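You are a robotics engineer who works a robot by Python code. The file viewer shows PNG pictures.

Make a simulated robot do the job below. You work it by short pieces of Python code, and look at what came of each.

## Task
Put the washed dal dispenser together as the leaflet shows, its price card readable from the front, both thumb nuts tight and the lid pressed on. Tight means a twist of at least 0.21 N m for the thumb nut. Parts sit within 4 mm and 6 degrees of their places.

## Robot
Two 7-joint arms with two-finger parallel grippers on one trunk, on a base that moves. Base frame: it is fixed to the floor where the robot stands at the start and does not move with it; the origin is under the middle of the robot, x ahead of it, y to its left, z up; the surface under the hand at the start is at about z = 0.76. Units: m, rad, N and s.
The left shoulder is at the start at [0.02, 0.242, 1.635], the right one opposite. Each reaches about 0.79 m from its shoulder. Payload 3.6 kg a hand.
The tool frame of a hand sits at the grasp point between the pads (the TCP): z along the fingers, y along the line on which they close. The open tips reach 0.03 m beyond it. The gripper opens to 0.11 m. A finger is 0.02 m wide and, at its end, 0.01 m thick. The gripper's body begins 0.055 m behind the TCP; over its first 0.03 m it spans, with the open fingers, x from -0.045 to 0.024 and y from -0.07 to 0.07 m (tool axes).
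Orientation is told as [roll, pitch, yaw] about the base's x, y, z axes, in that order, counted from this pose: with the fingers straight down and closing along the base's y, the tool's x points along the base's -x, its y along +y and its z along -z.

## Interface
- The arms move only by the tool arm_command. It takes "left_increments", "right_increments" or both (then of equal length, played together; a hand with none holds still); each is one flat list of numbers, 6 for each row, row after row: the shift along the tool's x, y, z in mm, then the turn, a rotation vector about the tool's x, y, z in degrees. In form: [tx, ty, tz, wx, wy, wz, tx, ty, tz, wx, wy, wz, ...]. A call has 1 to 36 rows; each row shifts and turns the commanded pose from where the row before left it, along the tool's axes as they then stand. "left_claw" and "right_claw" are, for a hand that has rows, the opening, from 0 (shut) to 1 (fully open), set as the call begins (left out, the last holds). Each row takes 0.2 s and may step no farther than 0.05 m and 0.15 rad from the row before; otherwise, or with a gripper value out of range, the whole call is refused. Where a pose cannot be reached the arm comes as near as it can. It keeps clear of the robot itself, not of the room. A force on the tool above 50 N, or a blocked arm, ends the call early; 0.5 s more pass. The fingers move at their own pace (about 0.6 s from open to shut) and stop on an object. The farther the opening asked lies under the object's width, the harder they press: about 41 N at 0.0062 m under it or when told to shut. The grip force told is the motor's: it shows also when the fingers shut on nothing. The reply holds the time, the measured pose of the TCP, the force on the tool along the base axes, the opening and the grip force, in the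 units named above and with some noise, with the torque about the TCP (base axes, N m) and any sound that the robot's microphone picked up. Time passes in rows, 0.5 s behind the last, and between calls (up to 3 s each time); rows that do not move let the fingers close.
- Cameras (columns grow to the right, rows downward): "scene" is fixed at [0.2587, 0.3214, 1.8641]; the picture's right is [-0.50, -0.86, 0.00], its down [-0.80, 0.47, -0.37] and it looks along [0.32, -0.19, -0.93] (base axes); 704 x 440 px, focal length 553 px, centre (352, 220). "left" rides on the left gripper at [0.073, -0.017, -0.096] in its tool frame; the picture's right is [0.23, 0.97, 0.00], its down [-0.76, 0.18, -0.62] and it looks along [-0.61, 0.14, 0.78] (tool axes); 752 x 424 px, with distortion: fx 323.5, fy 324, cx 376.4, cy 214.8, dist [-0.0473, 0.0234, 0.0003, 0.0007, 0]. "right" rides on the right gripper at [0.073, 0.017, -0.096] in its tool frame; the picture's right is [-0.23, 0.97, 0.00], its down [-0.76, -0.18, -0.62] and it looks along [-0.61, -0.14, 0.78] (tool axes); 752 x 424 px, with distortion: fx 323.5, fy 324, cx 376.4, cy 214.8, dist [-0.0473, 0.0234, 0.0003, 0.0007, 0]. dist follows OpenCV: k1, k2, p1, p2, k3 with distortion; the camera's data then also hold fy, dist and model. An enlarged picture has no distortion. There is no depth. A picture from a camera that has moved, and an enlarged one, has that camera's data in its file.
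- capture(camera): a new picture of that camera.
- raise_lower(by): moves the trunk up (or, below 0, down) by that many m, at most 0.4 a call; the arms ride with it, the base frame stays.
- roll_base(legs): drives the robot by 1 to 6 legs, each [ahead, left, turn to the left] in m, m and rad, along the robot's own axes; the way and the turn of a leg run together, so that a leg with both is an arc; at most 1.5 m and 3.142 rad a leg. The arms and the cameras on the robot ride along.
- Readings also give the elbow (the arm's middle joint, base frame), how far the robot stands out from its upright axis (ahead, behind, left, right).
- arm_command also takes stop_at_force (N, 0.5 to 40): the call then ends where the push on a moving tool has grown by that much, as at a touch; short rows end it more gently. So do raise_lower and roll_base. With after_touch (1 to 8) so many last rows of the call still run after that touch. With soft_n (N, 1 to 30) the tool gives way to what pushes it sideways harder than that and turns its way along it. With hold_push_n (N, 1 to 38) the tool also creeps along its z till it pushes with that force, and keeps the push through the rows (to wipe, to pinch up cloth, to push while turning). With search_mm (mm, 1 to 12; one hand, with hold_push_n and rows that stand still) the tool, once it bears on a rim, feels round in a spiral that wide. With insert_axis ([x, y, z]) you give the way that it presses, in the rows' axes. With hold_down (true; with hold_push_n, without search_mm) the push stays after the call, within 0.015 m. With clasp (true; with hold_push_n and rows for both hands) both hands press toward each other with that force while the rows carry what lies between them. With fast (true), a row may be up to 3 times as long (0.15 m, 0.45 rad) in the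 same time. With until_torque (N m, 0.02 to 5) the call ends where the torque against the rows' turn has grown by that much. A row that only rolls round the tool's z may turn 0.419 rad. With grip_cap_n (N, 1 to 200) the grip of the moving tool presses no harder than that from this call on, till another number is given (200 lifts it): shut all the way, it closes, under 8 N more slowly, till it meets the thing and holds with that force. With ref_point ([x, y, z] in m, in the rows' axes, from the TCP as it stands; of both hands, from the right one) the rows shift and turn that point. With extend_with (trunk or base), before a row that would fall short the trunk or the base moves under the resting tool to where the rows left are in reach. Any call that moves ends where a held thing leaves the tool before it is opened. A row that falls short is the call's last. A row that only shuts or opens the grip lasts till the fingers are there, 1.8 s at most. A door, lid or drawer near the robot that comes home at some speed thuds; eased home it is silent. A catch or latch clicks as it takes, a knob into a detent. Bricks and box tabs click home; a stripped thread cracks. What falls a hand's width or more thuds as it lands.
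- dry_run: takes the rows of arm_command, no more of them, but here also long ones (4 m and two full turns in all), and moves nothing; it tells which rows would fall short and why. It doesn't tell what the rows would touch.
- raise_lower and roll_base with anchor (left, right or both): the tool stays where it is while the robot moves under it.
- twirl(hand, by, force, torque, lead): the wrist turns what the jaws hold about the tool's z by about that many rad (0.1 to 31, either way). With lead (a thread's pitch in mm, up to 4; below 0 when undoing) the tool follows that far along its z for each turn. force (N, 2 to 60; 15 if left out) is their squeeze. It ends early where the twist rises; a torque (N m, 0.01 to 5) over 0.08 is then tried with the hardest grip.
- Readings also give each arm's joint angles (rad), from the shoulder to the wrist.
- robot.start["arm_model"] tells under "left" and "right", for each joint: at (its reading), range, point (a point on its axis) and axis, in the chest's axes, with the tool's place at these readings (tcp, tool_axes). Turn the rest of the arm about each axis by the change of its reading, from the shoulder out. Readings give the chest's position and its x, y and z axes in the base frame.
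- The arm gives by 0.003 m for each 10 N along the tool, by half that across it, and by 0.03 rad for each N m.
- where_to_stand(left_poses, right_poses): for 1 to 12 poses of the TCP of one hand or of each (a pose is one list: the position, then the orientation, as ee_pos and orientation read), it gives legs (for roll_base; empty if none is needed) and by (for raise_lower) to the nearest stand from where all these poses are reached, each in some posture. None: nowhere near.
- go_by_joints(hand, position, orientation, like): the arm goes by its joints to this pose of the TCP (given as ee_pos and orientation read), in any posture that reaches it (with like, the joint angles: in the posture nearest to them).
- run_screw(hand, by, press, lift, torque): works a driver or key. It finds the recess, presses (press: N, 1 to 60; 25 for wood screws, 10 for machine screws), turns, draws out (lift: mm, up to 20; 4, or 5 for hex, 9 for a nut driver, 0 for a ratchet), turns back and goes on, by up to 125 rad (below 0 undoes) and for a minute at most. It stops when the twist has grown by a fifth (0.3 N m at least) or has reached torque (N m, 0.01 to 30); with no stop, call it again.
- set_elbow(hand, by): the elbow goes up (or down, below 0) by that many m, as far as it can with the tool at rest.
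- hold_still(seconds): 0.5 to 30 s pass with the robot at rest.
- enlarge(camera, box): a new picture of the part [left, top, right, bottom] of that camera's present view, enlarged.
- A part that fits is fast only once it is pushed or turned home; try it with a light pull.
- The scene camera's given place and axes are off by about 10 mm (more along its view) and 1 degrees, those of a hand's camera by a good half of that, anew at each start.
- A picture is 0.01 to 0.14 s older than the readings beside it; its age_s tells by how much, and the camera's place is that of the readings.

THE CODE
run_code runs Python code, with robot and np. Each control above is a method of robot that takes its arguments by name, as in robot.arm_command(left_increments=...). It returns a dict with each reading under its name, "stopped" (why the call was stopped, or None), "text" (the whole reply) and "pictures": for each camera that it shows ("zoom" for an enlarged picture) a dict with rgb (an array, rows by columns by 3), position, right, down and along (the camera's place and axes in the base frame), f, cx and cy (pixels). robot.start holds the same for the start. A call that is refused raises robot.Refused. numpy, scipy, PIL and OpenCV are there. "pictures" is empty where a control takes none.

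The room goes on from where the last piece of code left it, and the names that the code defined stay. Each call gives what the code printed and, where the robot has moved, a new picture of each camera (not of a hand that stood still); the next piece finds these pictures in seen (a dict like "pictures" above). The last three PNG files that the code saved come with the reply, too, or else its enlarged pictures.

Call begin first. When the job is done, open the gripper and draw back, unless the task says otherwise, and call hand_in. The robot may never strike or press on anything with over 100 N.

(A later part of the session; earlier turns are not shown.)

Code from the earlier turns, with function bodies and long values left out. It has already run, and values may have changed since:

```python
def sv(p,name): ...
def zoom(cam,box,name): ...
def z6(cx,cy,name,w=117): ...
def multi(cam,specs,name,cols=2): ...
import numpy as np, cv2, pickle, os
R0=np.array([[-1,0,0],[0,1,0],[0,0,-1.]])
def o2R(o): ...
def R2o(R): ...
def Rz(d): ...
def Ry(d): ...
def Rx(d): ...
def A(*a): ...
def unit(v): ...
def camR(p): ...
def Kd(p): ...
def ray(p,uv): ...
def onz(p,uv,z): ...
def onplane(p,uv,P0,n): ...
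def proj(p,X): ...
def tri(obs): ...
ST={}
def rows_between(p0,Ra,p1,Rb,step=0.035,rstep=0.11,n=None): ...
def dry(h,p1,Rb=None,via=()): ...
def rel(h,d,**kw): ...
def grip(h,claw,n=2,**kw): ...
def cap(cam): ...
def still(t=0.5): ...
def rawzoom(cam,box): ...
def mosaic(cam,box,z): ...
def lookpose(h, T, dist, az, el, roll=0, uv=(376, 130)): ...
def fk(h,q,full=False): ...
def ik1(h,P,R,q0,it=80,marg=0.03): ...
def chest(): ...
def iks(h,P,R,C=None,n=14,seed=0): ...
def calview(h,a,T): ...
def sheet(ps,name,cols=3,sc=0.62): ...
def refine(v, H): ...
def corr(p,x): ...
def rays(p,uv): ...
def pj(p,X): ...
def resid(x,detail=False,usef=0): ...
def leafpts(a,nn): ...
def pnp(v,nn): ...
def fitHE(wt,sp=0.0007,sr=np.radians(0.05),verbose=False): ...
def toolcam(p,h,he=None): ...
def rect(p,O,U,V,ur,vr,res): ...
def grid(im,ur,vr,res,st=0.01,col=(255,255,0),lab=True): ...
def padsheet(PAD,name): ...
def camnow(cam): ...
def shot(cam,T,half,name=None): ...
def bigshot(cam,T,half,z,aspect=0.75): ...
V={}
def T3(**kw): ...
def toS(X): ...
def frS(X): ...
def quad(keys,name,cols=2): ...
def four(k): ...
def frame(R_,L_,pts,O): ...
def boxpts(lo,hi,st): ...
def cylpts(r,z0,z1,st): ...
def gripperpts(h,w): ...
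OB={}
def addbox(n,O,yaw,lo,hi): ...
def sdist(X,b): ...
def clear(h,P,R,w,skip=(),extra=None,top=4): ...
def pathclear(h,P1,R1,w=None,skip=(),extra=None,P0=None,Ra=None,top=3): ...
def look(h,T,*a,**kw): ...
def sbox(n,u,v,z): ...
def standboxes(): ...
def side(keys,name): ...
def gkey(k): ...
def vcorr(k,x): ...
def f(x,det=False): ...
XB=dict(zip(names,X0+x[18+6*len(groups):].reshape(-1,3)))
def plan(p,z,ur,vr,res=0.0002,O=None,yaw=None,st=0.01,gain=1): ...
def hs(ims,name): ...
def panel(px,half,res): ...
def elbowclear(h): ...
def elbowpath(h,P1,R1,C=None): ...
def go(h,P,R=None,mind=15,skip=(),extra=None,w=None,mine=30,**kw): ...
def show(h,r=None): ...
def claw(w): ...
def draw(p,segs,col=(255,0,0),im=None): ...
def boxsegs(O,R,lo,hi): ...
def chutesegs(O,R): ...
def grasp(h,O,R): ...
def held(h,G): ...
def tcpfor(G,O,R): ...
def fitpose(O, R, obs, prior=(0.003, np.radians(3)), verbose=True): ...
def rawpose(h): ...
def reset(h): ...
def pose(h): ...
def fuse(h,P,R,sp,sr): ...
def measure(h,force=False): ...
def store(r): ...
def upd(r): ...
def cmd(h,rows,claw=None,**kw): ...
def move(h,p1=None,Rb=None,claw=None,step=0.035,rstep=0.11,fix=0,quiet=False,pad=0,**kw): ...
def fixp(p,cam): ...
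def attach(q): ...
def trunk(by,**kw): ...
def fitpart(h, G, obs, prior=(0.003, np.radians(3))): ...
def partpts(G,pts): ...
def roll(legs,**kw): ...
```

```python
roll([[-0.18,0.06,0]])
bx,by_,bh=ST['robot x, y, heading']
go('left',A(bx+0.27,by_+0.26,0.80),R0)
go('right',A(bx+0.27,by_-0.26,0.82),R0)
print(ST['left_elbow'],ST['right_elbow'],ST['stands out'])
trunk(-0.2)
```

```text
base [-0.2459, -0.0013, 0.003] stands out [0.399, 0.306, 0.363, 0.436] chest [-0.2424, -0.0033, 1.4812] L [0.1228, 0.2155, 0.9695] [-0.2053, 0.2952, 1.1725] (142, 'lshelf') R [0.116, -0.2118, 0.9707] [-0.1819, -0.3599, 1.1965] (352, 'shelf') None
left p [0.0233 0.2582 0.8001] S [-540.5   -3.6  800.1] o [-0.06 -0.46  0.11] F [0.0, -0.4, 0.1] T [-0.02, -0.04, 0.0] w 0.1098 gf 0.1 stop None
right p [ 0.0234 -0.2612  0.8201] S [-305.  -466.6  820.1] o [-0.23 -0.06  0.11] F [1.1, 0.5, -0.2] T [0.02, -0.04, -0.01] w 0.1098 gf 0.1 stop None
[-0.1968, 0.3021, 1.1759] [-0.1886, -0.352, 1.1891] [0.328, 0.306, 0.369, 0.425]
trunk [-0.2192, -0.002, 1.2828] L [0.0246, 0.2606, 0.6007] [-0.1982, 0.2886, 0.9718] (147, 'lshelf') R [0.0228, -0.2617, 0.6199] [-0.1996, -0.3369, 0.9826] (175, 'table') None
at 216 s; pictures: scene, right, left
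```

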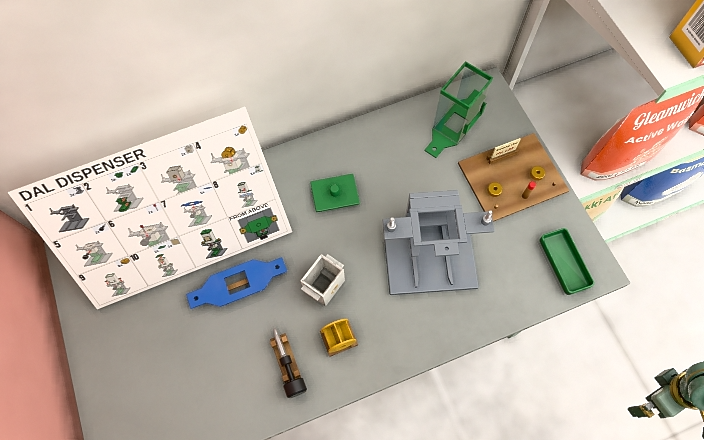

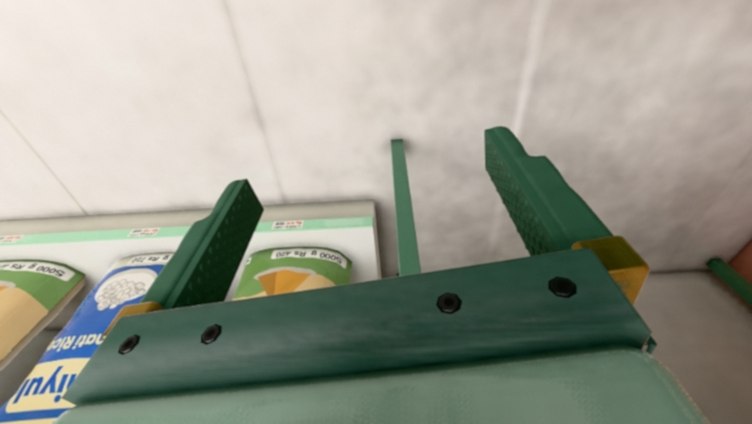

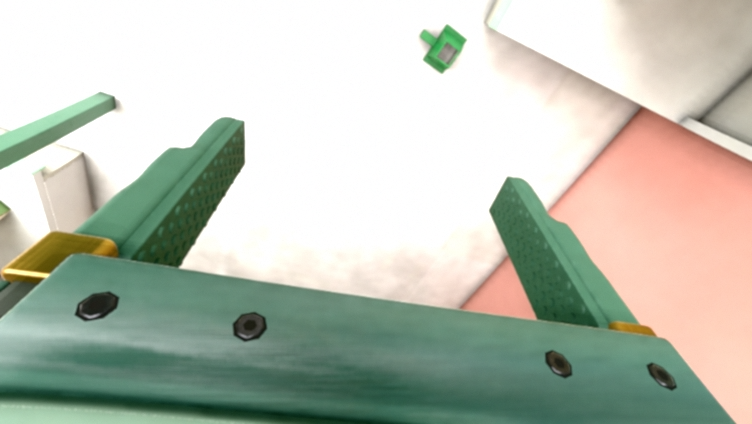

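```python
trunk(-0.2); print(ST['stands out'],ST['chest axes'],ST['trunk travel left (down, up)'])
trunk(-0.12); print(ST['stands out'],ST['chest axes'],ST['trunk travel left (down, up)'])
```

```text
trunk [-0.154, -0.002, 1.083] L [0.0251, 0.2604, 0.4004] [-0.1988, 0.2759, 0.7718] (149, 'lshelf') R [0.024, -0.2607, 0.4207] [-0.2034, -0.3214, 0.783] (186, 'table') None
[0.328, 0.306, 0.334, 0.386] [[0.9663, 0.0003, -0.2573], [-0.0003, 1.0, 0.0], [0.2573, 0.0, 0.9663]] [-0.194, 0.569]
trunk [-0.0977, -0.0031, 0.9614] L [0.0254, 0.2604, 0.282] [-0.1939, 0.2732, 0.6598] (150, 'lshelf') R [0.0238, -0.2616, 0.301] [-0.2004, -0.3008, 0.6716] (251, 'table') None
[0.33, 0.306, 0.332, 0.36] [[0.9104, 0.0003, -0.4138], [-0.0003, 1.0, 0.0], [0.4138, 0.0001, 0.9104]] [-0.074, 0.689]
at 221 s; pictures: scene, right, left
```

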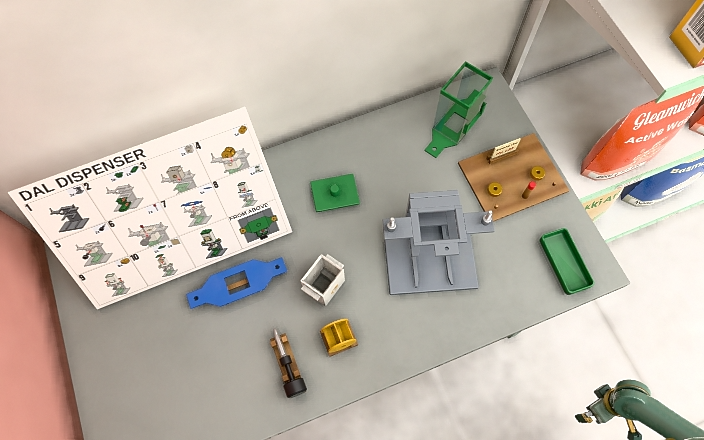

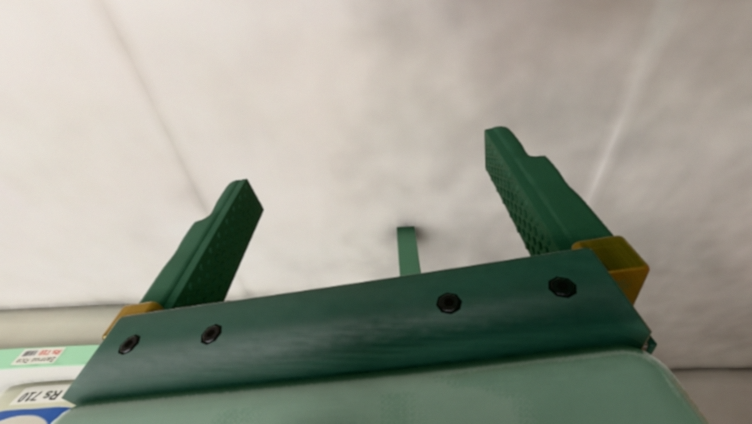

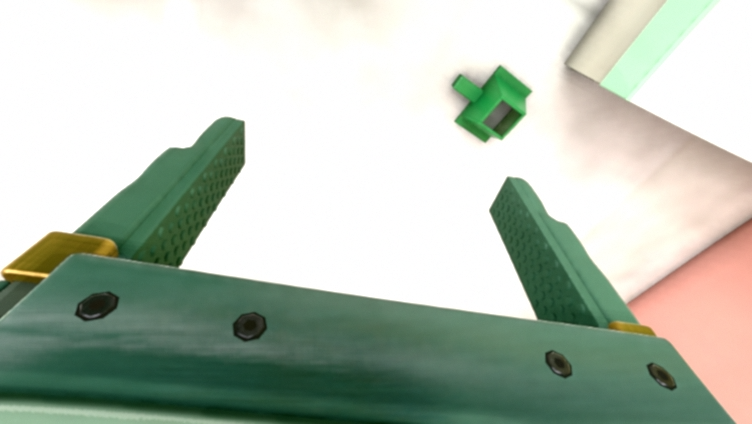

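```python
V['f2']=shot('left',A(0.065,0.395,0.02),0.1)
trunk(-0.074); print(ST['stands out'],ST['chest axes'],ST['trunk travel left (down, up)'])
c,Rc=chest(); sh=c+Rc@A(0.0195,0.2417,0); print('shoulder',sh,ST['left_joint angles'])
for (x_,y_) in((0.02,0.26),(-0.02,0.28),(-0.04,0.30),(-0.04,0.25),(0.0,0.24)):
    for z in(0.11,0.10,0.09,0.08,0.07):
        t=dry('left',A(x_,y_,z),R0); print(x_,y_,z,t[:150])
        if 'every' not in t: break
```

```text
trunk [-0.0624, -0.001, 0.8905] L [0.0239, 0.26, 0.2074] [-0.1846, 0.2646, 0.6] (150, 'lshelf') R [0.023, -0.2616, 0.2271] [-0.193, -0.289, 0.6048] (263, 'table') None
[0.365, 0.306, 0.332, 0.339] [[0.8588, 0.0003, -0.5123], [-0.0003, 1.0, 0.0], [0.5123, 0.0001, 0.8588]] [0.0, 0.763]
shoulder [-0.0457  0.2407  0.8805] [-0.012, 0.086, -0.04, 1.449, 0.342, -1.042, 0.321]
0.02 0.26 0.11 every row is in reach
0.02 0.26 0.1 every row is in reach
0.02 0.26 0.09 every row is in reach
0.02 0.26 0.08 left hand would fall short: row 2 (row 2: the arm is stretched; short by 0.009 m and 0.0 rad; no clear posture reaches the last pose from here; with e
-0.02 0.28 0.11 every row is in reach
-0.02 0.28 0.1 every row is in reach
-0.02 0.28 0.09 every row is in reach
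-0.02 0.28 0.08 left hand would fall short: row 2 (row 2: the arm is stretched; short by 0.008 m and 0.0 rad; no clear posture reaches the last pose from here; with e
-0.04 0.3 0.11 every row is in reach
-0.04 0.3 0.1 every row is in reach
-0.04 0.3 0.09 every row is in reach
-0.04 0.3 0.08 left hand would fall short: row 2 (row 2: the arm is stretched; short by 0.011 m and 0.0 rad; no clear posture reaches the last pose from here; with e
-0.04 0.25 0.11 left hand would fall short: row 2 (row 2: the arm would meet the robot's body; short by 0.028 m and 0.0 rad; no clear posture reaches the last pose fr
0.0 0.24 0.11 every row is in reach
0.0 0.24 0.1 every row is in reach
0.0 0.24 0.09 every row is in reach
0.0 0.24 0.08 left hand would fall short: row 2 (row 2: the arm is stretched; short by 0.007 m and 0.0 rad; no clear posture reaches the last pose from here; with e
at 223 s; pictures: scene, right, left, 490_zoom.png
```

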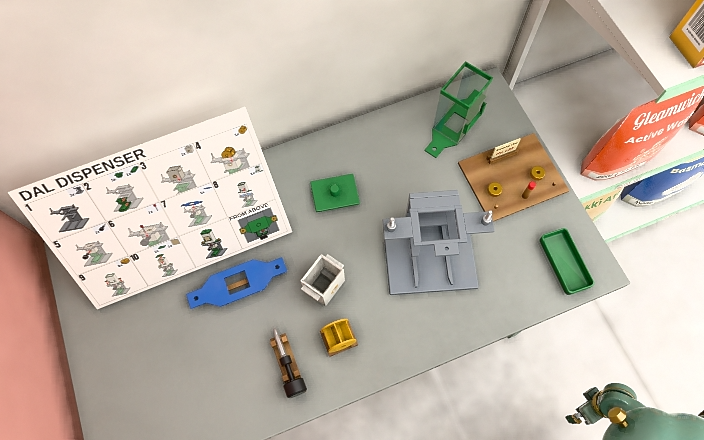

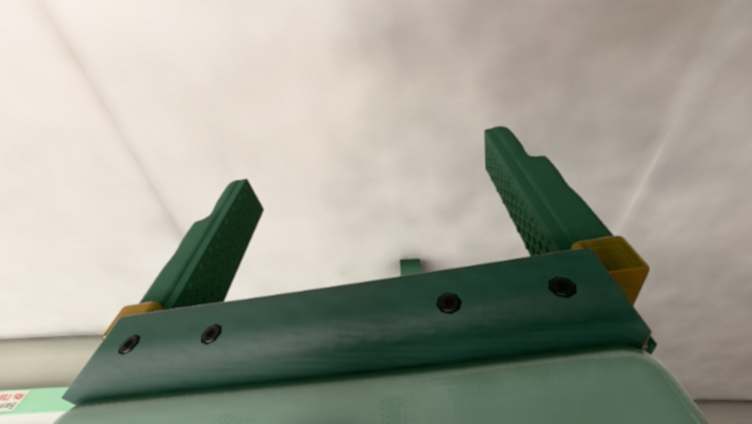

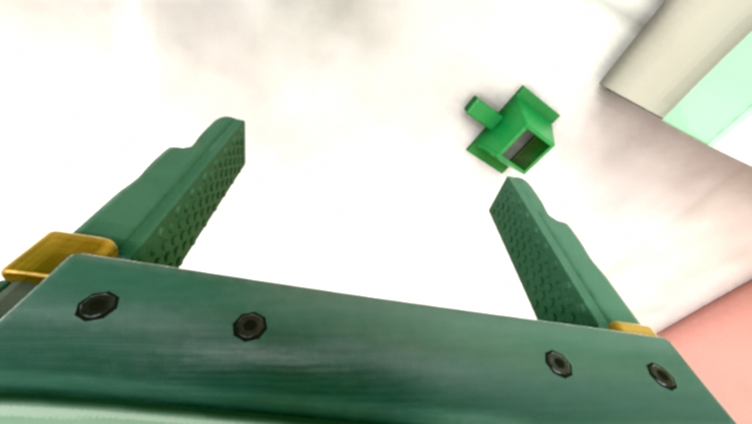

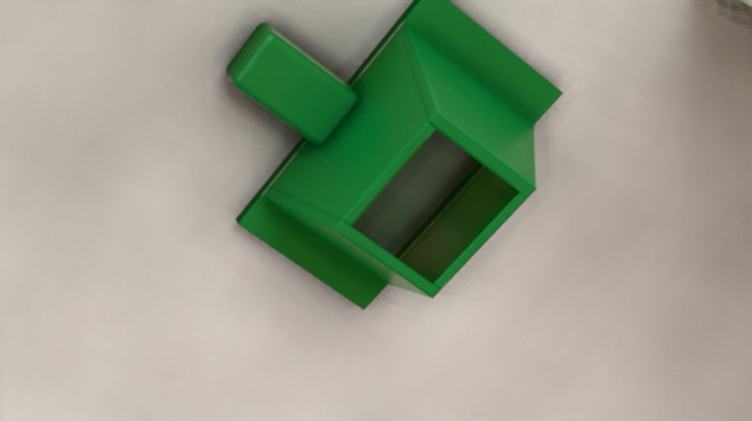

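```python
FC=A(0.065,0.395,0.02)
OB.pop('table'); addbox('table',(0.236,-0.30,0),-8.3,(0,-0.01,0.68),(0.60,1.05,0.76)); addbox('floor',(0,0,0),0,(-2,-2,-0.1),(2,2,0))
go('left',A(0.03,0.30,0.19),Rz(50)@R0); still()
V['f3']=shot('left',FC,0.11); V['f3w']=fixp(rawzoom('left',[0,0,752,424]),'left')
go('left',A(0.13,0.31,0.19),Rz(110)@R0); still()
V['f4']=shot('left',FC,0.11); V['f4w']=fixp(rawzoom('left',[0,0,752,424]),'left')
quad(['f3','f4','f3w','f4w'],'a.png')
```

```text
left p [0.0299 0.2996 0.1895] S [-553.4   36.3  189.5] o [-0.29  0.46 50.25] F [0.4, -0.2, 0.3] T [-0.02, 0.02, -0.04] w 0.1098 gf 0.0 stop None
left p [0.1308 0.3106 0.1896] S [-468.4   91.8  189.6] o [  0.    -0.23 110.12] F [-1.0, -0.2, -0.3] T [-0.01, 0.05, 0.02] w 0.1098 gf 0.1 stop None
at 228 s; pictures: scene, left, a.png
```

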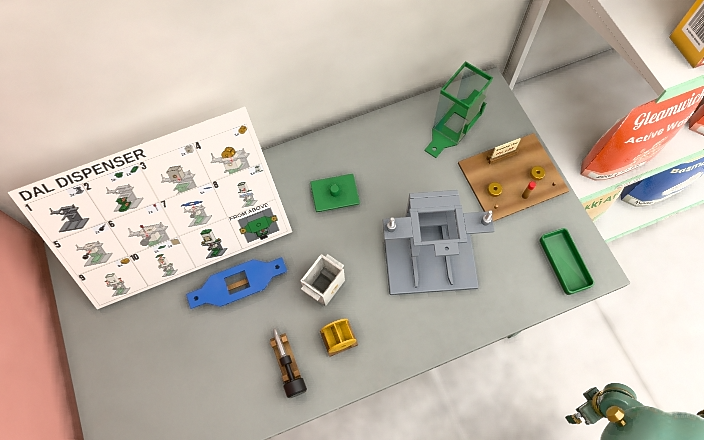

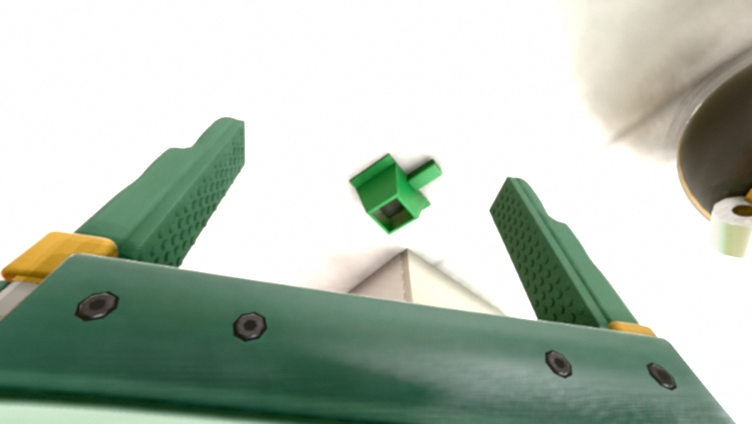

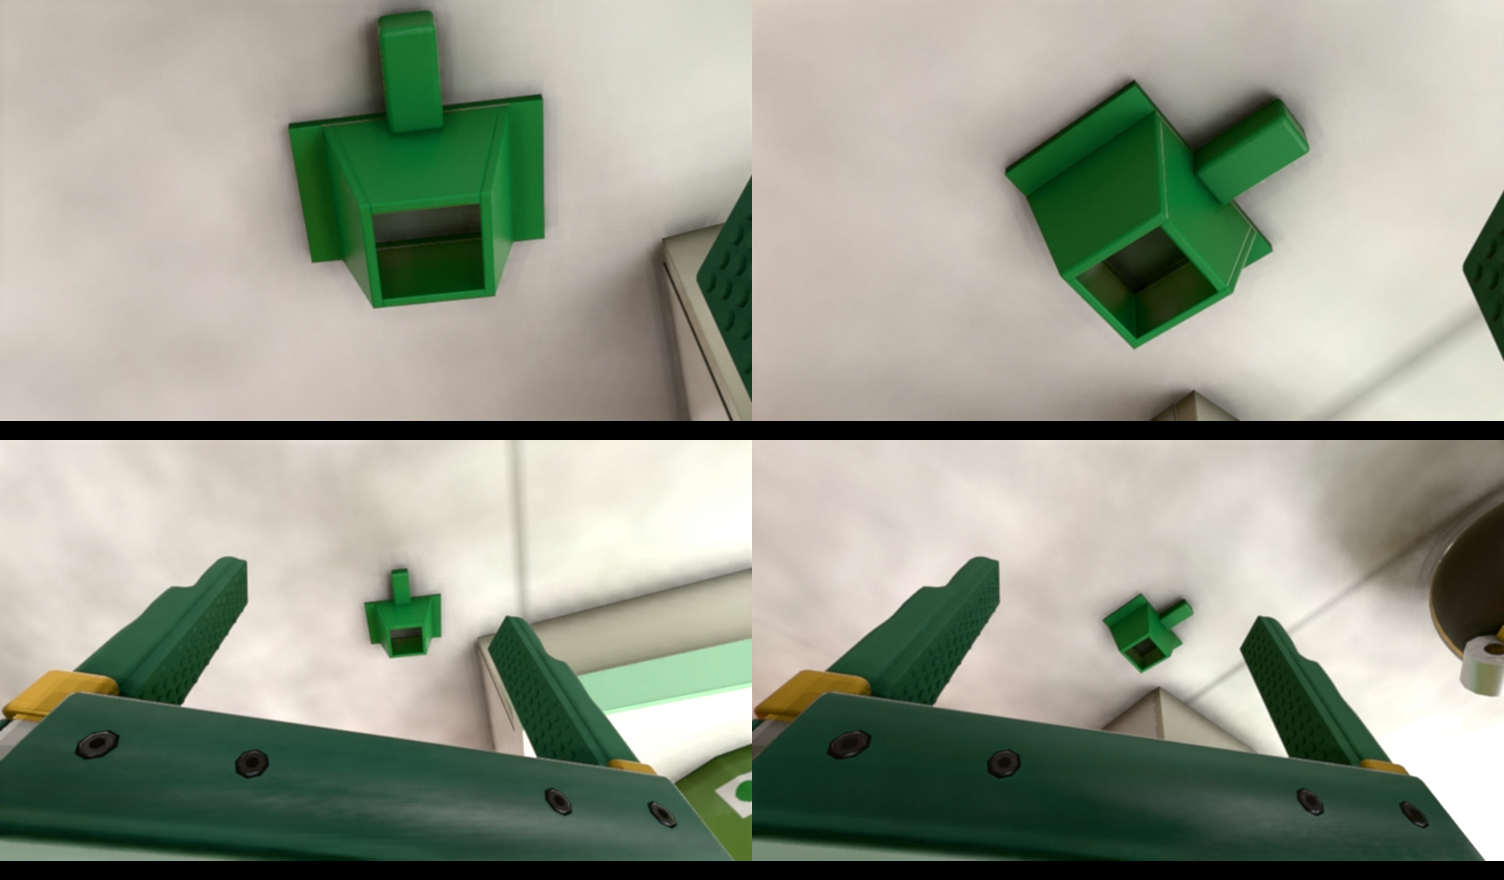

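```python
FP={}
for nm,kw in dict(nFp=dict(f3=(360,206),f4=(414,215),f2=(343,226)),nFm=dict(f3=(491,191),f4=(480,291),f2=(434,115)),nBp=dict(f3=(374,308),f4=(309,275),f2=(433,296)),nBm=dict(f3=(495,295),f4=(382,348),f2=(536,188)),
  fFp=dict(f3=(289,128),f4=(384,86),f2=(239,221)),fBp=dict(f3=(312,262),f4=(253,173),f2=(364,309)),fFm=dict(f3=(543,99),f4=(519,250)),fBm=dict(f3=(544,238),f2=(563,92)),shelf=dict(f3=(663,239),f4=(442,390))).items():
    FP[nm],e=T3(**kw); print(nm,FP[nm],e)
FO=np.mean([FP[k] for k in('nFp','nFm','nBp','nBm')],0); d=FP['fFm']-FP['fFp']+FP['fBm']-FP['fBp']; FY=np.degrees(np.arctan2(-d[0],d[1])); print(FO,FY)
for k in FP: print(k,((FP[k]-FO*A(1,1,0))@Rz(FY)*1000).round(1))
HOO=np.mean([XB[k] for k in('hoFR','hoFL','hoBR','hoBL')],0); d=XB['hoFL']-XB['hoFR']+XB['hoBL']-XB['hoBR']+XB['hobL']-XB['hobR']; HOY=np.degrees(np.arctan2(-d[0],d[1])); print(HOO,HOY)
ph=shot('scene',HOO-A(0,0,0.03),0.085)
hs([plan(ph,z,(0.045,-0.045),(0.05,-0.05),0.0002,O=HOO,yaw=HOY,gain=g) for z,g in((0.836,1),(0.772,1.8),(0.760,1.8))],'a.png')
```

```text
nFp [0.063  0.3798 0.0396] [0.6  0.45 0.69]
nFm [0.0306 0.3912 0.0388] [0.93 0.25 0.75]
nBp [0.0757 0.4134 0.0388] [0.71 0.19 0.64]
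nBm [0.0422 0.4253 0.0387] [0.53 0.16 0.46]
fFp [0.0801 0.3665 0.0026] [0.54 0.16 0.69]
fBp [0.0971 0.4134 0.0024] [0.67 0.23 0.48]
fFm [0.0091 0.3925 0.0016] [0.3 0.3]
fBm [0.025  0.4361 0.0068] [0.39 0.39]
shelf [-0.0085  0.4588 -0.0003] [0.44 0.44]
[0.0529 0.4024 0.039 ] 71.21453884840437
nFp [-18.1 -16.9  39.6]
nFm [-17.8  17.5  38.8]
nBp [ 17.7 -18.1  38.8]
nBm [18.2 17.5 38.7]
fFp [-25.3 -37.3   2.6]
fBp [ 24.7 -38.3   2.4]
fFm [-23.5  38.2   1.6]
fBm [22.9 37.2  6.8]
shelf [33.6 76.3 -0.3]
[0.5567 0.2372 0.836 ] 23.17369726837326
at 228 s; pictures: a.png
```

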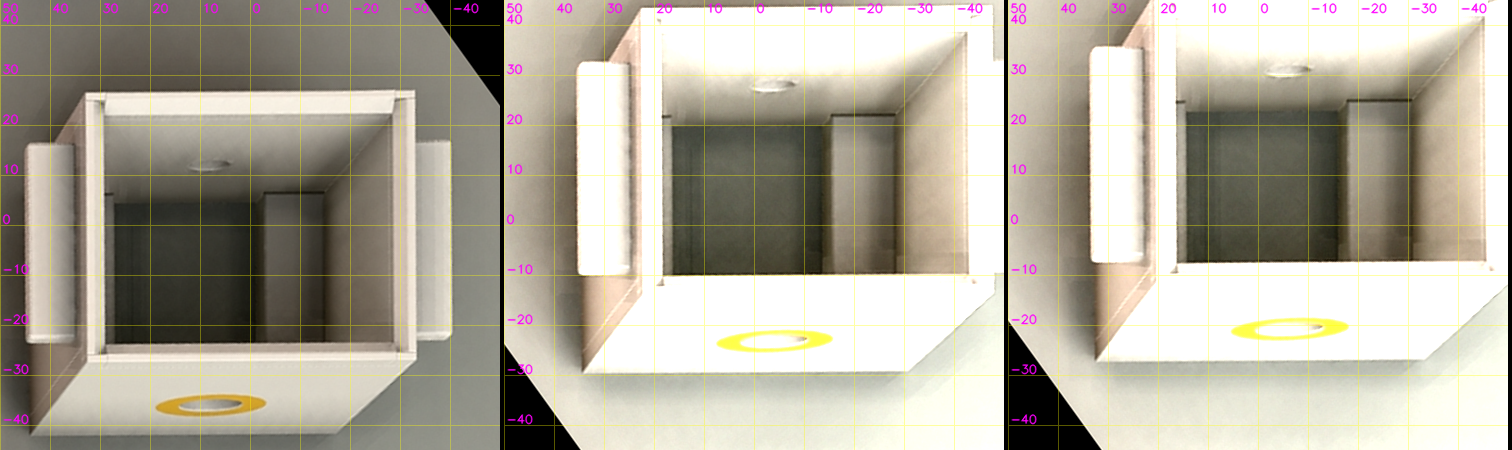

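```python
addbox('lshelf',(-0.006,0.459,0),-8.3,(-1.5,0,0),(0,0.4,1.9))
addbox('fchute',FO*A(1,1,0),FY,(-0.058,-0.039,0),(0.026,0.039,0.04))
go('left',A(0.06,0.24,0.21),Rz(100)@R0)
trunk(0.3); trunk(0.3)
go('left',A(0.10,0.19,0.96),Rz(100)@R0); go('right',A(0.10,-0.24,0.96),Ry(-15)@R0)
print(ST['left_elbow'],ST['right_elbow'],ST['stands out'])
```

```text
left p [0.0597 0.2399 0.2095] S [-499.8   -3.5  209.5] o [-0.06 -0.11 99.98] F [-0.7, -0.2, -0.1] T [0.0, -0.01, 0.0] w 0.1098 gf 0.1 stop None
trunk [-0.1944, -0.0015, 1.1879] L [0.0601, 0.2413, 0.5087] [-0.1722, 0.219, 0.8736] (175, 'lshelf') R [0.0237, -0.261, 0.5251] [-0.2195, -0.2625, 0.875] (170, 'table') None
trunk [-0.2432, -0.0019, 1.4861] L [0.0581, 0.2417, 0.8081] [-0.1677, 0.2222, 1.1775] (175, 'lshelf') R [0.0225, -0.2615, 0.8248] [-0.2188, -0.2478, 1.1731] (287, 'table') None
left p [0.1014 0.1895 0.9606] S [-439.8  -29.5  960.6] o [-0.11  0.34 99.92] F [-0.4, 0.3, 0.3] T [0.0, 0.01, -0.01] w 0.1098 gf 0.0 stop None
right p [ 0.0999 -0.24    0.9602] S [-246.4 -413.   960.2] o [  0.17 -14.78   0.  ] F [0.0, 0.0, 0.2] T [0.0, 0.0, -0.01] w 0.1098 gf 0.0 stop None
[-0.1876, 0.2141, 1.1775] [-0.235, -0.2225, 1.175] [0.419, 0.306, 0.299, 0.308]
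at 242 s; pictures: scene, right, left
```

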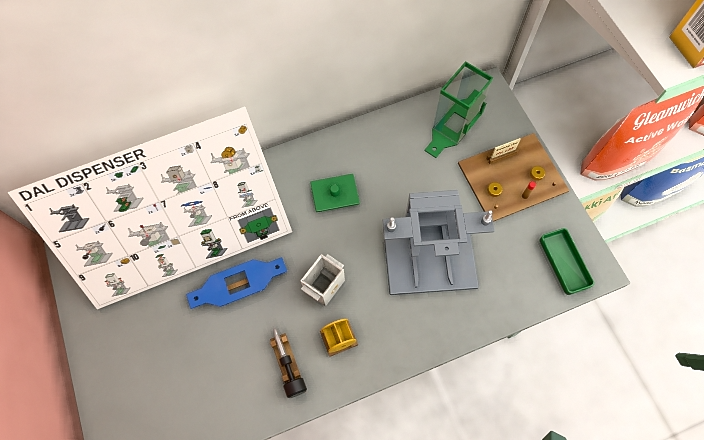

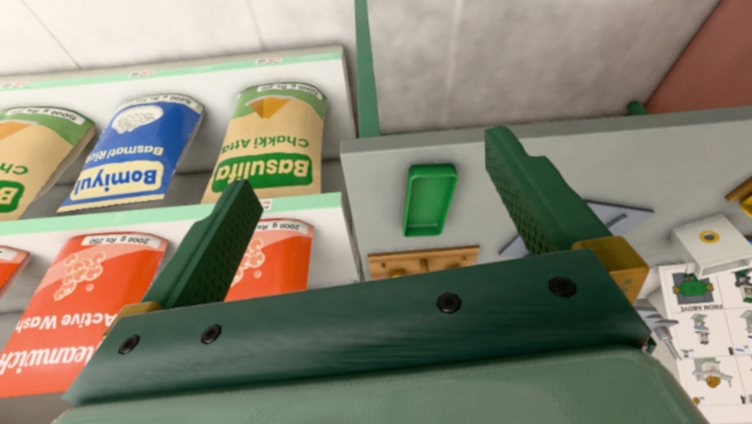

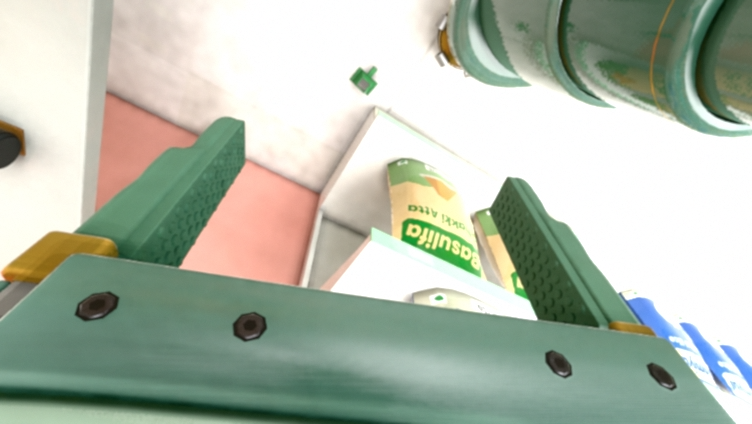

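```python
roll([[0.0,-0.035,0],[0.28,0,0]])
go('left',A(0.46,0.21,1.05),Rz(HOY+90)@R0); go('right',A(0.38,-0.24,1.08),Ry(-30)@R0)
trunk(-0.08); trunk(-0.07,anchor='left')
Rho=Rz(HOY+90)@R0
go('left',HOO+A(0,0,0.07),Rho,claw=claw(0.075)); still()
def housegs(O,R): return boxsegs(O,R,(-0.0268,-0.0328,-0.075),(0.0268,0.0328,0))
p=shot('left',HOO-A(0,0,0.02),0.1); p2=shot('scene',frS((0,0,0.87)),0.14)
hs([draw(p,housegs(HOO,Rz(HOY))),draw(p2,standsegs(),(255,255,0))],'a.png')
```

```text
base [0.0346, -0.0372, -0.008] stands out [0.419, 0.319, 0.299, 0.309] chest [0.0365, -0.038, 1.4868] L [0.3831, 0.1503, 0.9607] [0.0938, 0.1785, 1.1758] (205, 's_stud1') R [0.3786, -0.2791, 0.9597] [0.0426, -0.2597, 1.1757] (90, 'shelf') None
left p [0.4594 0.2113 1.0511] S [-130.6  152.1 1051.1] o [  0.17   0.17 113.33] F [-0.3, 0.2, 0.0] T [0.0, -0.03, -0.01] w 0.1098 gf 0.1 stop None
right p [ 0.3798 -0.24    1.0795] S [   3.  -286.2 1079.5] o [  0.06 -30.14   0.11] F [-0.7, -0.5, -0.9] T [-0.04, -0.02, -0.01] w 0.1098 gf 0.2 stop None
trunk [0.0415, -0.0374, 1.4065] L [0.4583, 0.2106, 0.9714] [0.1758, 0.1614, 1.1155] (196, 's_stud1') R [0.3796, -0.2391, 1.0011] [0.0031, -0.2614, 1.1003] (150, 'shelf') None
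trunk [0.04, -0.038, 1.4026] L [0.4596, 0.2116, 0.9711] [0.1783, 0.1618, 1.1119] (196, 's_stud1') R [0.3815, -0.2397, 0.9941] [0.0034, -0.2648, 1.0931] (152, 'shelf') None
   > left hand out of reach, approached as far as the arm can: row 1
left p [0.5557 0.237  0.9059] S [-56.3 218.7 905.9] o [  0.11  -0.29 113.45] F [0.1, 1.1, 0.1] T [-0.01, 0.05, 0.02] w 0.0748 gf 0.1 stop None
Traceback (most recent call last):
  File "code63", line 9, in <module>
    hs([draw(p,housegs(HOO,Rz(HOY))),draw(p2,standsegs(),(255,255,0))],'a.png')
                                             ^^^^^^^^^
NameError: name 'standsegs' is not defined
at 252 s; pictures: scene, right, left, 541_zoom.png, 542_zoom.png
```

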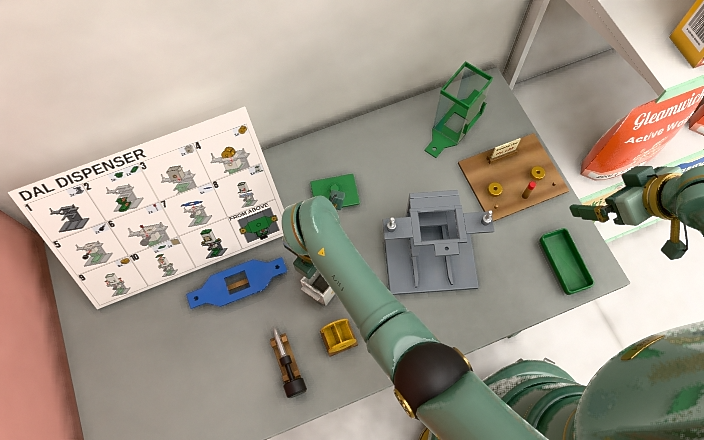

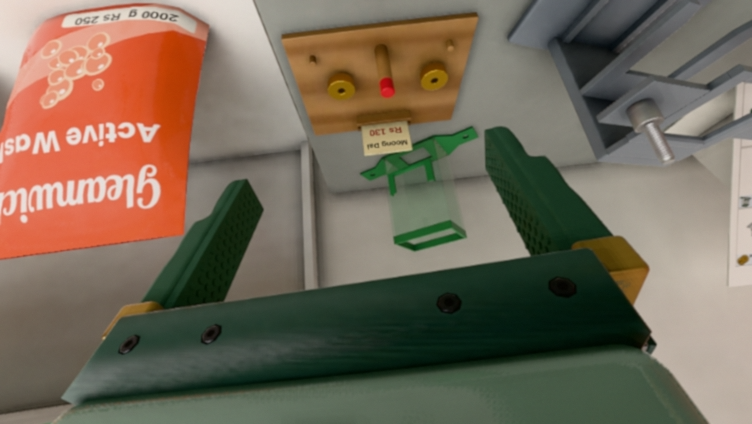

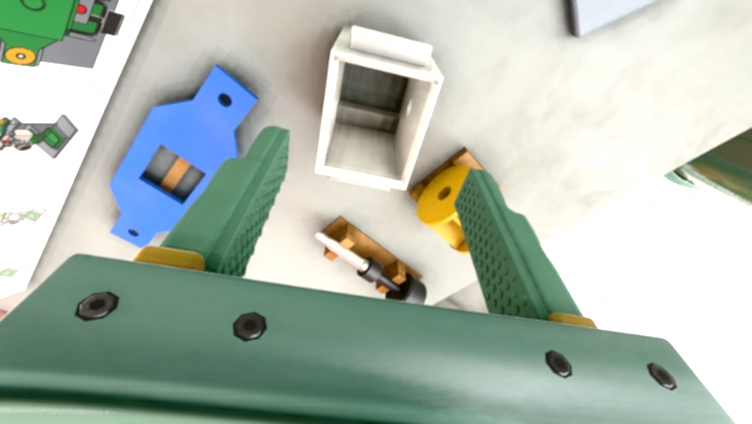

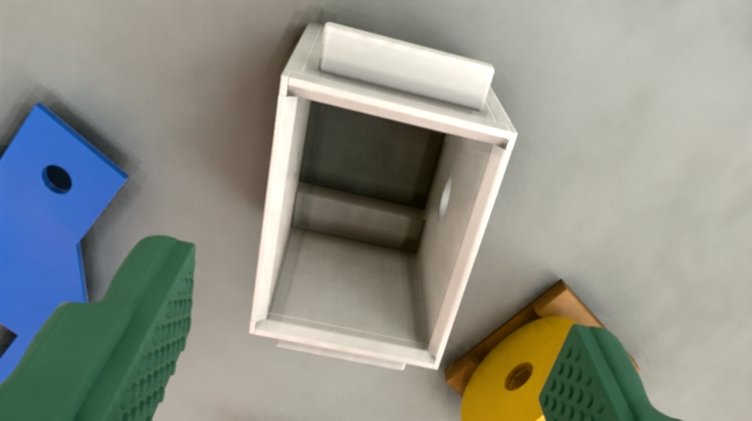

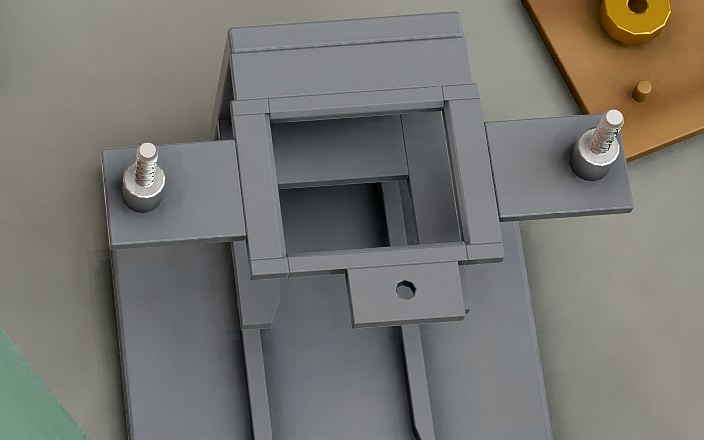

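```python
def standsegs():
    s_=[]
    s_.append(frS([(-0.034,0.0456,0.85),(-0.034,0.0335,0.85),(-0.021,0.0285,0.85),(0.025,0.0285,0.85),(0.025,-0.0285,0.85),(-0.021,-0.0285,0.85),(-0.034,-0.0335,0.85),(-0.034,-0.0456,0.85),(0.056,-0.0456,0.85),(0.056,0.0456,0.85),(-0.034,0.0456,0.85)]))
    s_.append(frS([(-0.0355,0.0477,0.915),(-0.0355,0.0118,0.915),(-0.0575,0.0118,0.915),(-0.0575,-0.0299,0.915),(-0.0355,-0.0299,0.915),(-0.0355,-0.0477,0.915),(-0.0193,-0.0477,0.915),(-0.0193,-0.0993,0.915),(0.0195,-0.0993,0.915),(0.0195,-0.0477,0.915),(0.036,-0.0477,0.915),(0.036,0.0477,0.915),(0.0195,0.0477,0.915),(0.0195,0.0993,0.915),(-0.0193,0.0993,0.915),(-0.0193,0.0477,0.915),(-0.0355,0.0477,0.915)]))
    for g in(-1,1): s_.append(frS([(0.056,g*0.0377,0.777),(-0.075,g*0.0377,0.777),(-0.075,g*0.034,0.777),(-0.06,g*0.030,0.777),(0.056,g*0.030,0.777)]))
    return s_
hs([draw(p,housegs(HOO,Rz(HOY))),draw(p2,standsegs(),(255,255,0))],'a.png')
```

```text
at 252 s; pictures: a.png
```

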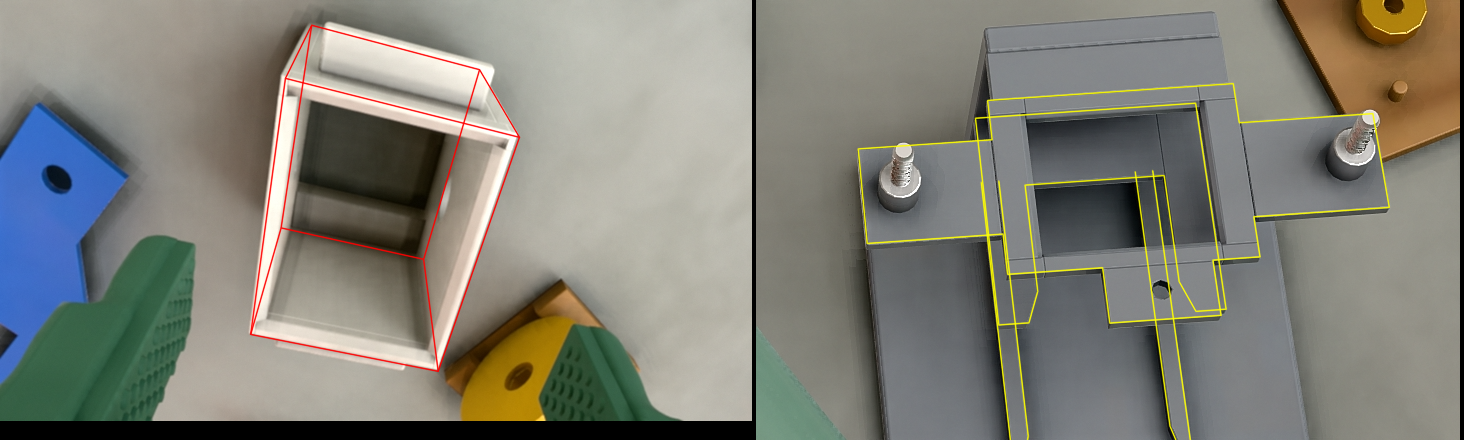

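```python
trunk(-0.055)
go('left',HOO+A(0,0,0.008),Rho,skip=['housing'],fix=1,step=0.01)
grip('left',claw(0.0490),n=4,grip_cap_n=200); still()
p=shot('left',HOO-A(0,0,0.02),0.09)
Gho=grasp('left',HOO,Rz(HOY)); print(Gho[0]*1000); Gho=(Gho[0]*A(1,0,1),Gho[1]); OB.pop('housing')
HOP=boxpts((-0.027,-0.043,-0.075),(0.027,0.043,0),0.006); ex=partpts(Gho,HOP)
go('left',pose('left')[0]+A(0,0,0.015),None,step=0.01)
ims=[draw(p,housegs(*[pose('left')[0]-A(0,0,0.015)+pose('left')[1]@Gho[0],pose('left')[1]@Gho[1]]))]
P0=pose('left')[0]
for k in range(2):
    move('left',P0+A(-0.02,-0.04,0),Rz(HOY+75)@R0,quiet=True); move('left',P0,Rho,quiet=True)
still(2); show('left')
p=shot('left',held('left',Gho)[0]-A(0,0,0.02),0.09); ims.append(draw(p,housegs(*held('left',Gho)))); hs(ims,'a.png')
```

```text
trunk [0.0485, -0.0378, 1.3456] L [0.5564, 0.2377, 0.8517] [0.2825, 0.1801, 1.1138] (110, 's_stud1') R [0.381, -0.2396, 0.9407] [0.0033, -0.2646, 1.0382] (150, 'shelf') None
left p [0.5568 0.2369 0.8443] S [-55.3 219.1 844.3] o [ -0.17   0.06 112.93] F [0.1, 0.3, -0.4] T [0.05, 0.05, -0.01] w 0.0748 gf 0.1 stop None
left p [0.5568 0.2369 0.8443] S [-55.3 219.1 844.3] o [ -0.17   0.11 112.93] F [0.5, -0.7, 0.8] T [-0.05, -0.02, -0.02] w 0.0533 gf 25.0 stop None
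   > left_mean force: [0.07, -0.29, 0.34]
[-0.6208 -1.005   8.088 ]
left p [0.556  0.2363 0.8589] S [-55.7 218.2 858.9] o [ -0.17   0.06 112.93] F [0.8, 0.3, -0.9] T [-0.01, -0.03, 0.01] w 0.0533 gf 24.3 stop None
left p [0.5563 0.2367 0.8592] S [-55.6 218.7 859.2] o [  0.11   0.06 113.16] F [-0.7, -0.1, 0.0] T [0.0, 0.05, -0.02] w 0.0533 gf 24.7 stop None
at 264 s; pictures: scene, right, left, a.png
```

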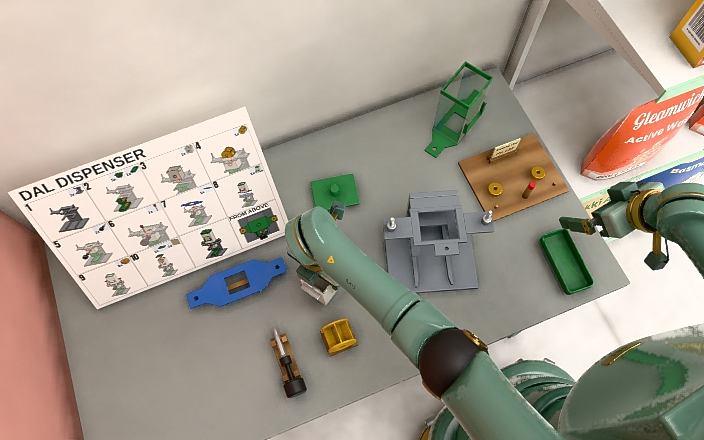

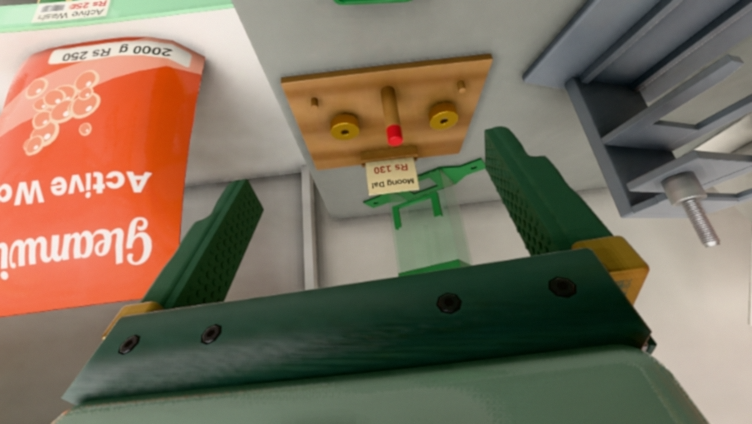

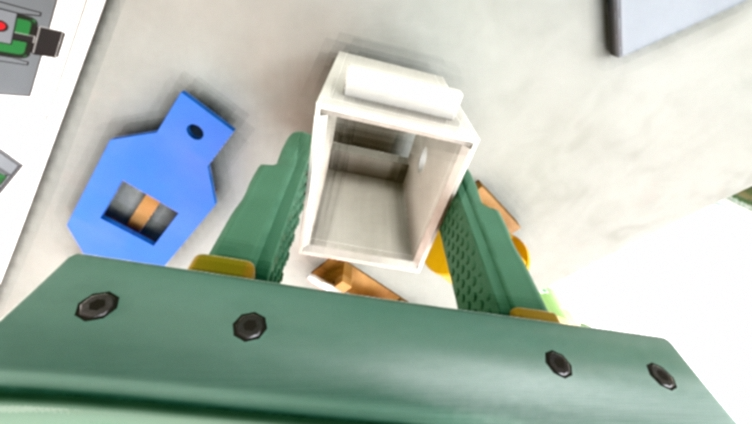

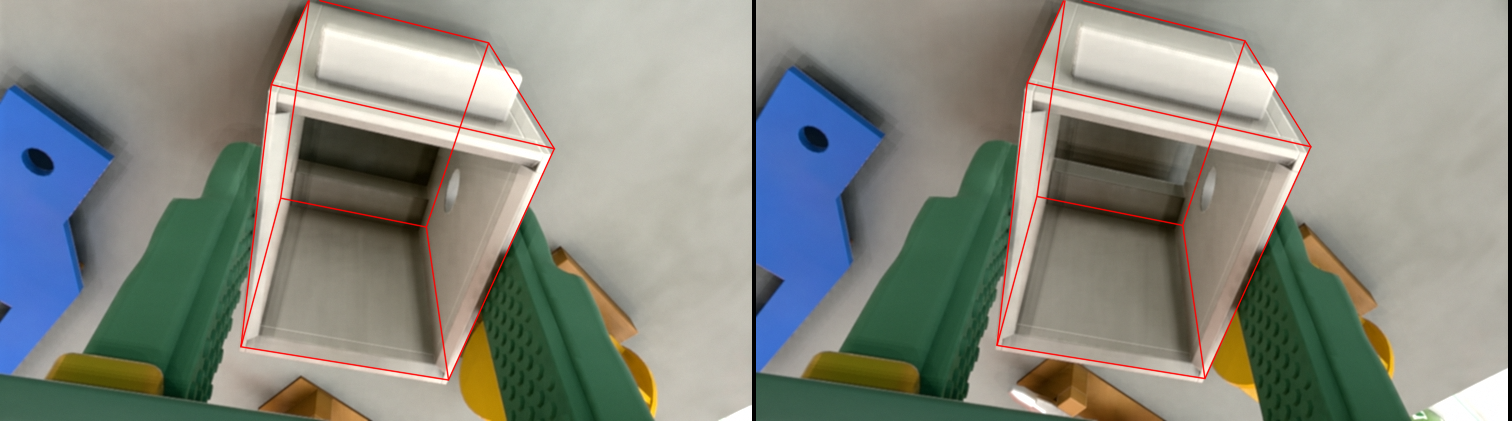

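```python
go('left',A(0.54,0.21,0.915),None,extra=ex,step=0.02,mind=8)
go('left',A(0.41,0.17,0.915),None,extra=ex,step=0.02)
trunk(0.12)
go('left',A(0.36,0.19,0.93),None,extra=ex,step=0.02); go('right',A(0.35,-0.27,0.93),R0)
print(ST['left_elbow'],ST['right_elbow'],ST['stands out'])
bx,by_,bh=ST['robot x, y, heading']
roll([[-0.17-bx,0,0],[0,0.03-by_,-bh]])
bx,by_,bh=ST['robot x, y, heading']
go('left',A(bx+0.30,by_+0.25,0.80),Rz(FY+90)@R0,extra=ex,step=0.02); go('right',A(bx+0.27,by_-0.27,0.82),R0)
print(ST['left_joint angles'],ST['left_elbow'],ST['stands out'])
```

```text
left p [0.5403 0.2099 0.9145] S [-57.8 187.5 914.5] o [  0.11   0.06 113.16] F [0.5, 0.1, -0.8] T [-0.01, -0.03, -0.02] w 0.0533 gf 25.1 stop None
Traceback (most recent call last):
  File "code66", line 3, in <module>
    go('left',A(0.41,0.17,0.915),None,extra=ex,step=0.02)
    ~~^^^^^^^^^^^^^^^^^^^^^^^^^^^^^^^^^^^^^^^^^^^^^^^^^^^
  File "code40", line 15, in go
    if c and c[0][0]<mind: raise RuntimeError('too close %s'%c)
                           ^^^^^^^^^^^^^^^^^^^^^^^^^^^^^^^^^^^^
RuntimeError: too close [(11.5, 'held', 'rotor', 0.42), (44.3, 'held', 's_ears', 0.08), (47.8, 'cam', 's_stud1', 0.25)]
at 265 s; pictures: scene, left
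```

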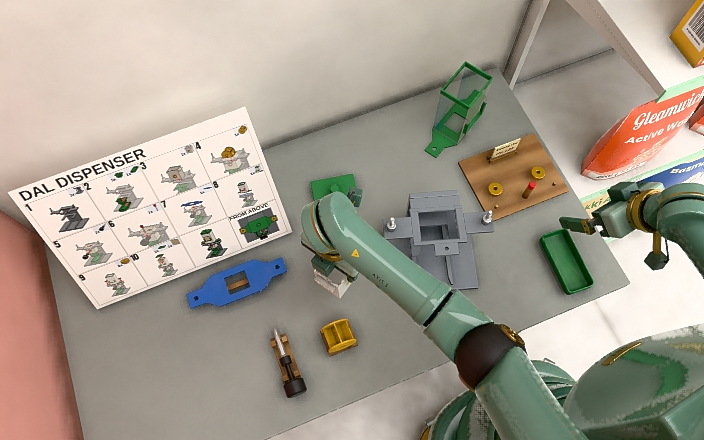

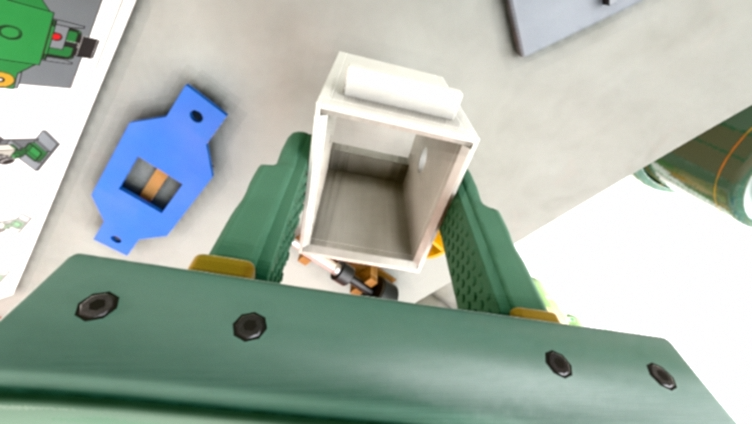

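```python
trunk(0.12)
go('left',A(0.42,0.19,0.96),None,extra=ex,step=0.02)
go('left',A(0.36,0.19,0.93),None,extra=ex,step=0.02); go('right',A(0.35,-0.27,0.93),R0)
print(ST['left_elbow'],ST['right_elbow'],ST['stands out'])
bx,by_,bh=ST['robot x, y, heading']
roll([[-0.17-bx,0,0],[0,0.03-by_,-bh]])
bx,by_,bh=ST['robot x, y, heading']
go('left',A(bx+0.30,by_+0.25,0.80),Rz(FY+90)@R0,extra=ex,step=0.02); go('right',A(bx+0.27,by_-0.27,0.82),R0)
print(ST['left_joint angles'],ST['left_elbow'],ST['stands out'])
```

```text
trunk [0.0375, -0.0375, 1.4654] L [0.539, 0.2092, 1.0343] [0.2582, 0.1369, 1.2308] (215, 'lshelf') R [0.381, -0.2391, 1.0577] [0.0038, -0.2617, 1.1587] (149, 'shelf') None
left p [0.4205 0.1896 0.9605] S [-155.4  115.2  960.5] o [  0.06   0.06 113.16] F [0.4, -0.7, -0.8] T [0.02, 0.0, -0.02] w 0.0533 gf 24.6 stop None
left p [0.3597 0.19   0.9297] S [-209.7   88.   929.7] o [  0.11   0.06 113.22] F [0.1, 0.6, -0.8] T [0.02, -0.01, -0.01] w 0.0533 gf 24.8 stop None
right p [ 0.3505 -0.2701  0.9302] S [  -9.5 -326.3  930.2] o [-0.17  0.06 -0.06] F [-0.5, 0.3, -0.3] T [-0.03, 0.02, -0.02] w 0.1098 gf 0.1 stop None
[0.0713, 0.184, 1.1521] [0.0628, -0.2586, 1.155] [0.395, 0.319, 0.298, 0.301]
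base [-0.1658, 0.0304, 0.003] stands out [0.395, 0.302, 0.303, 0.304] chest [-0.1636, 0.0262, 1.4656] L [0.1572, 0.2586, 0.9289] [-0.1299, 0.254, 1.1545] (158, 'lshelf') R [0.1523, -0.2037, 0.9306] [-0.1349, -0.1918, 1.1523] (278, 'shelf') None
left p [0.135  0.2816 0.799 ] S [-451.6   67.8  799. ] o [  0.23   0.   160.89] F [-0.1, 0.3, -1.1] T [0.01, -0.05, 0.0] w 0.0533 gf 24.6 stop None
right p [ 0.105  -0.2391  0.8205] S [-242.3 -409.9  820.5] o [-0.23  0.   -0.17] F [-0.3, 0.1, 0.4] T [-0.03, 0.05, -0.02] w 0.1098 gf 0.1 stop None
[0.063, -0.072, 0.178, 1.014, 0.258, -1.246, 3.021] [-0.0985, 0.257, 1.1578] [0.404, 0.302, 0.313, 0.341]
at 278 s; pictures: scene, right, left
```

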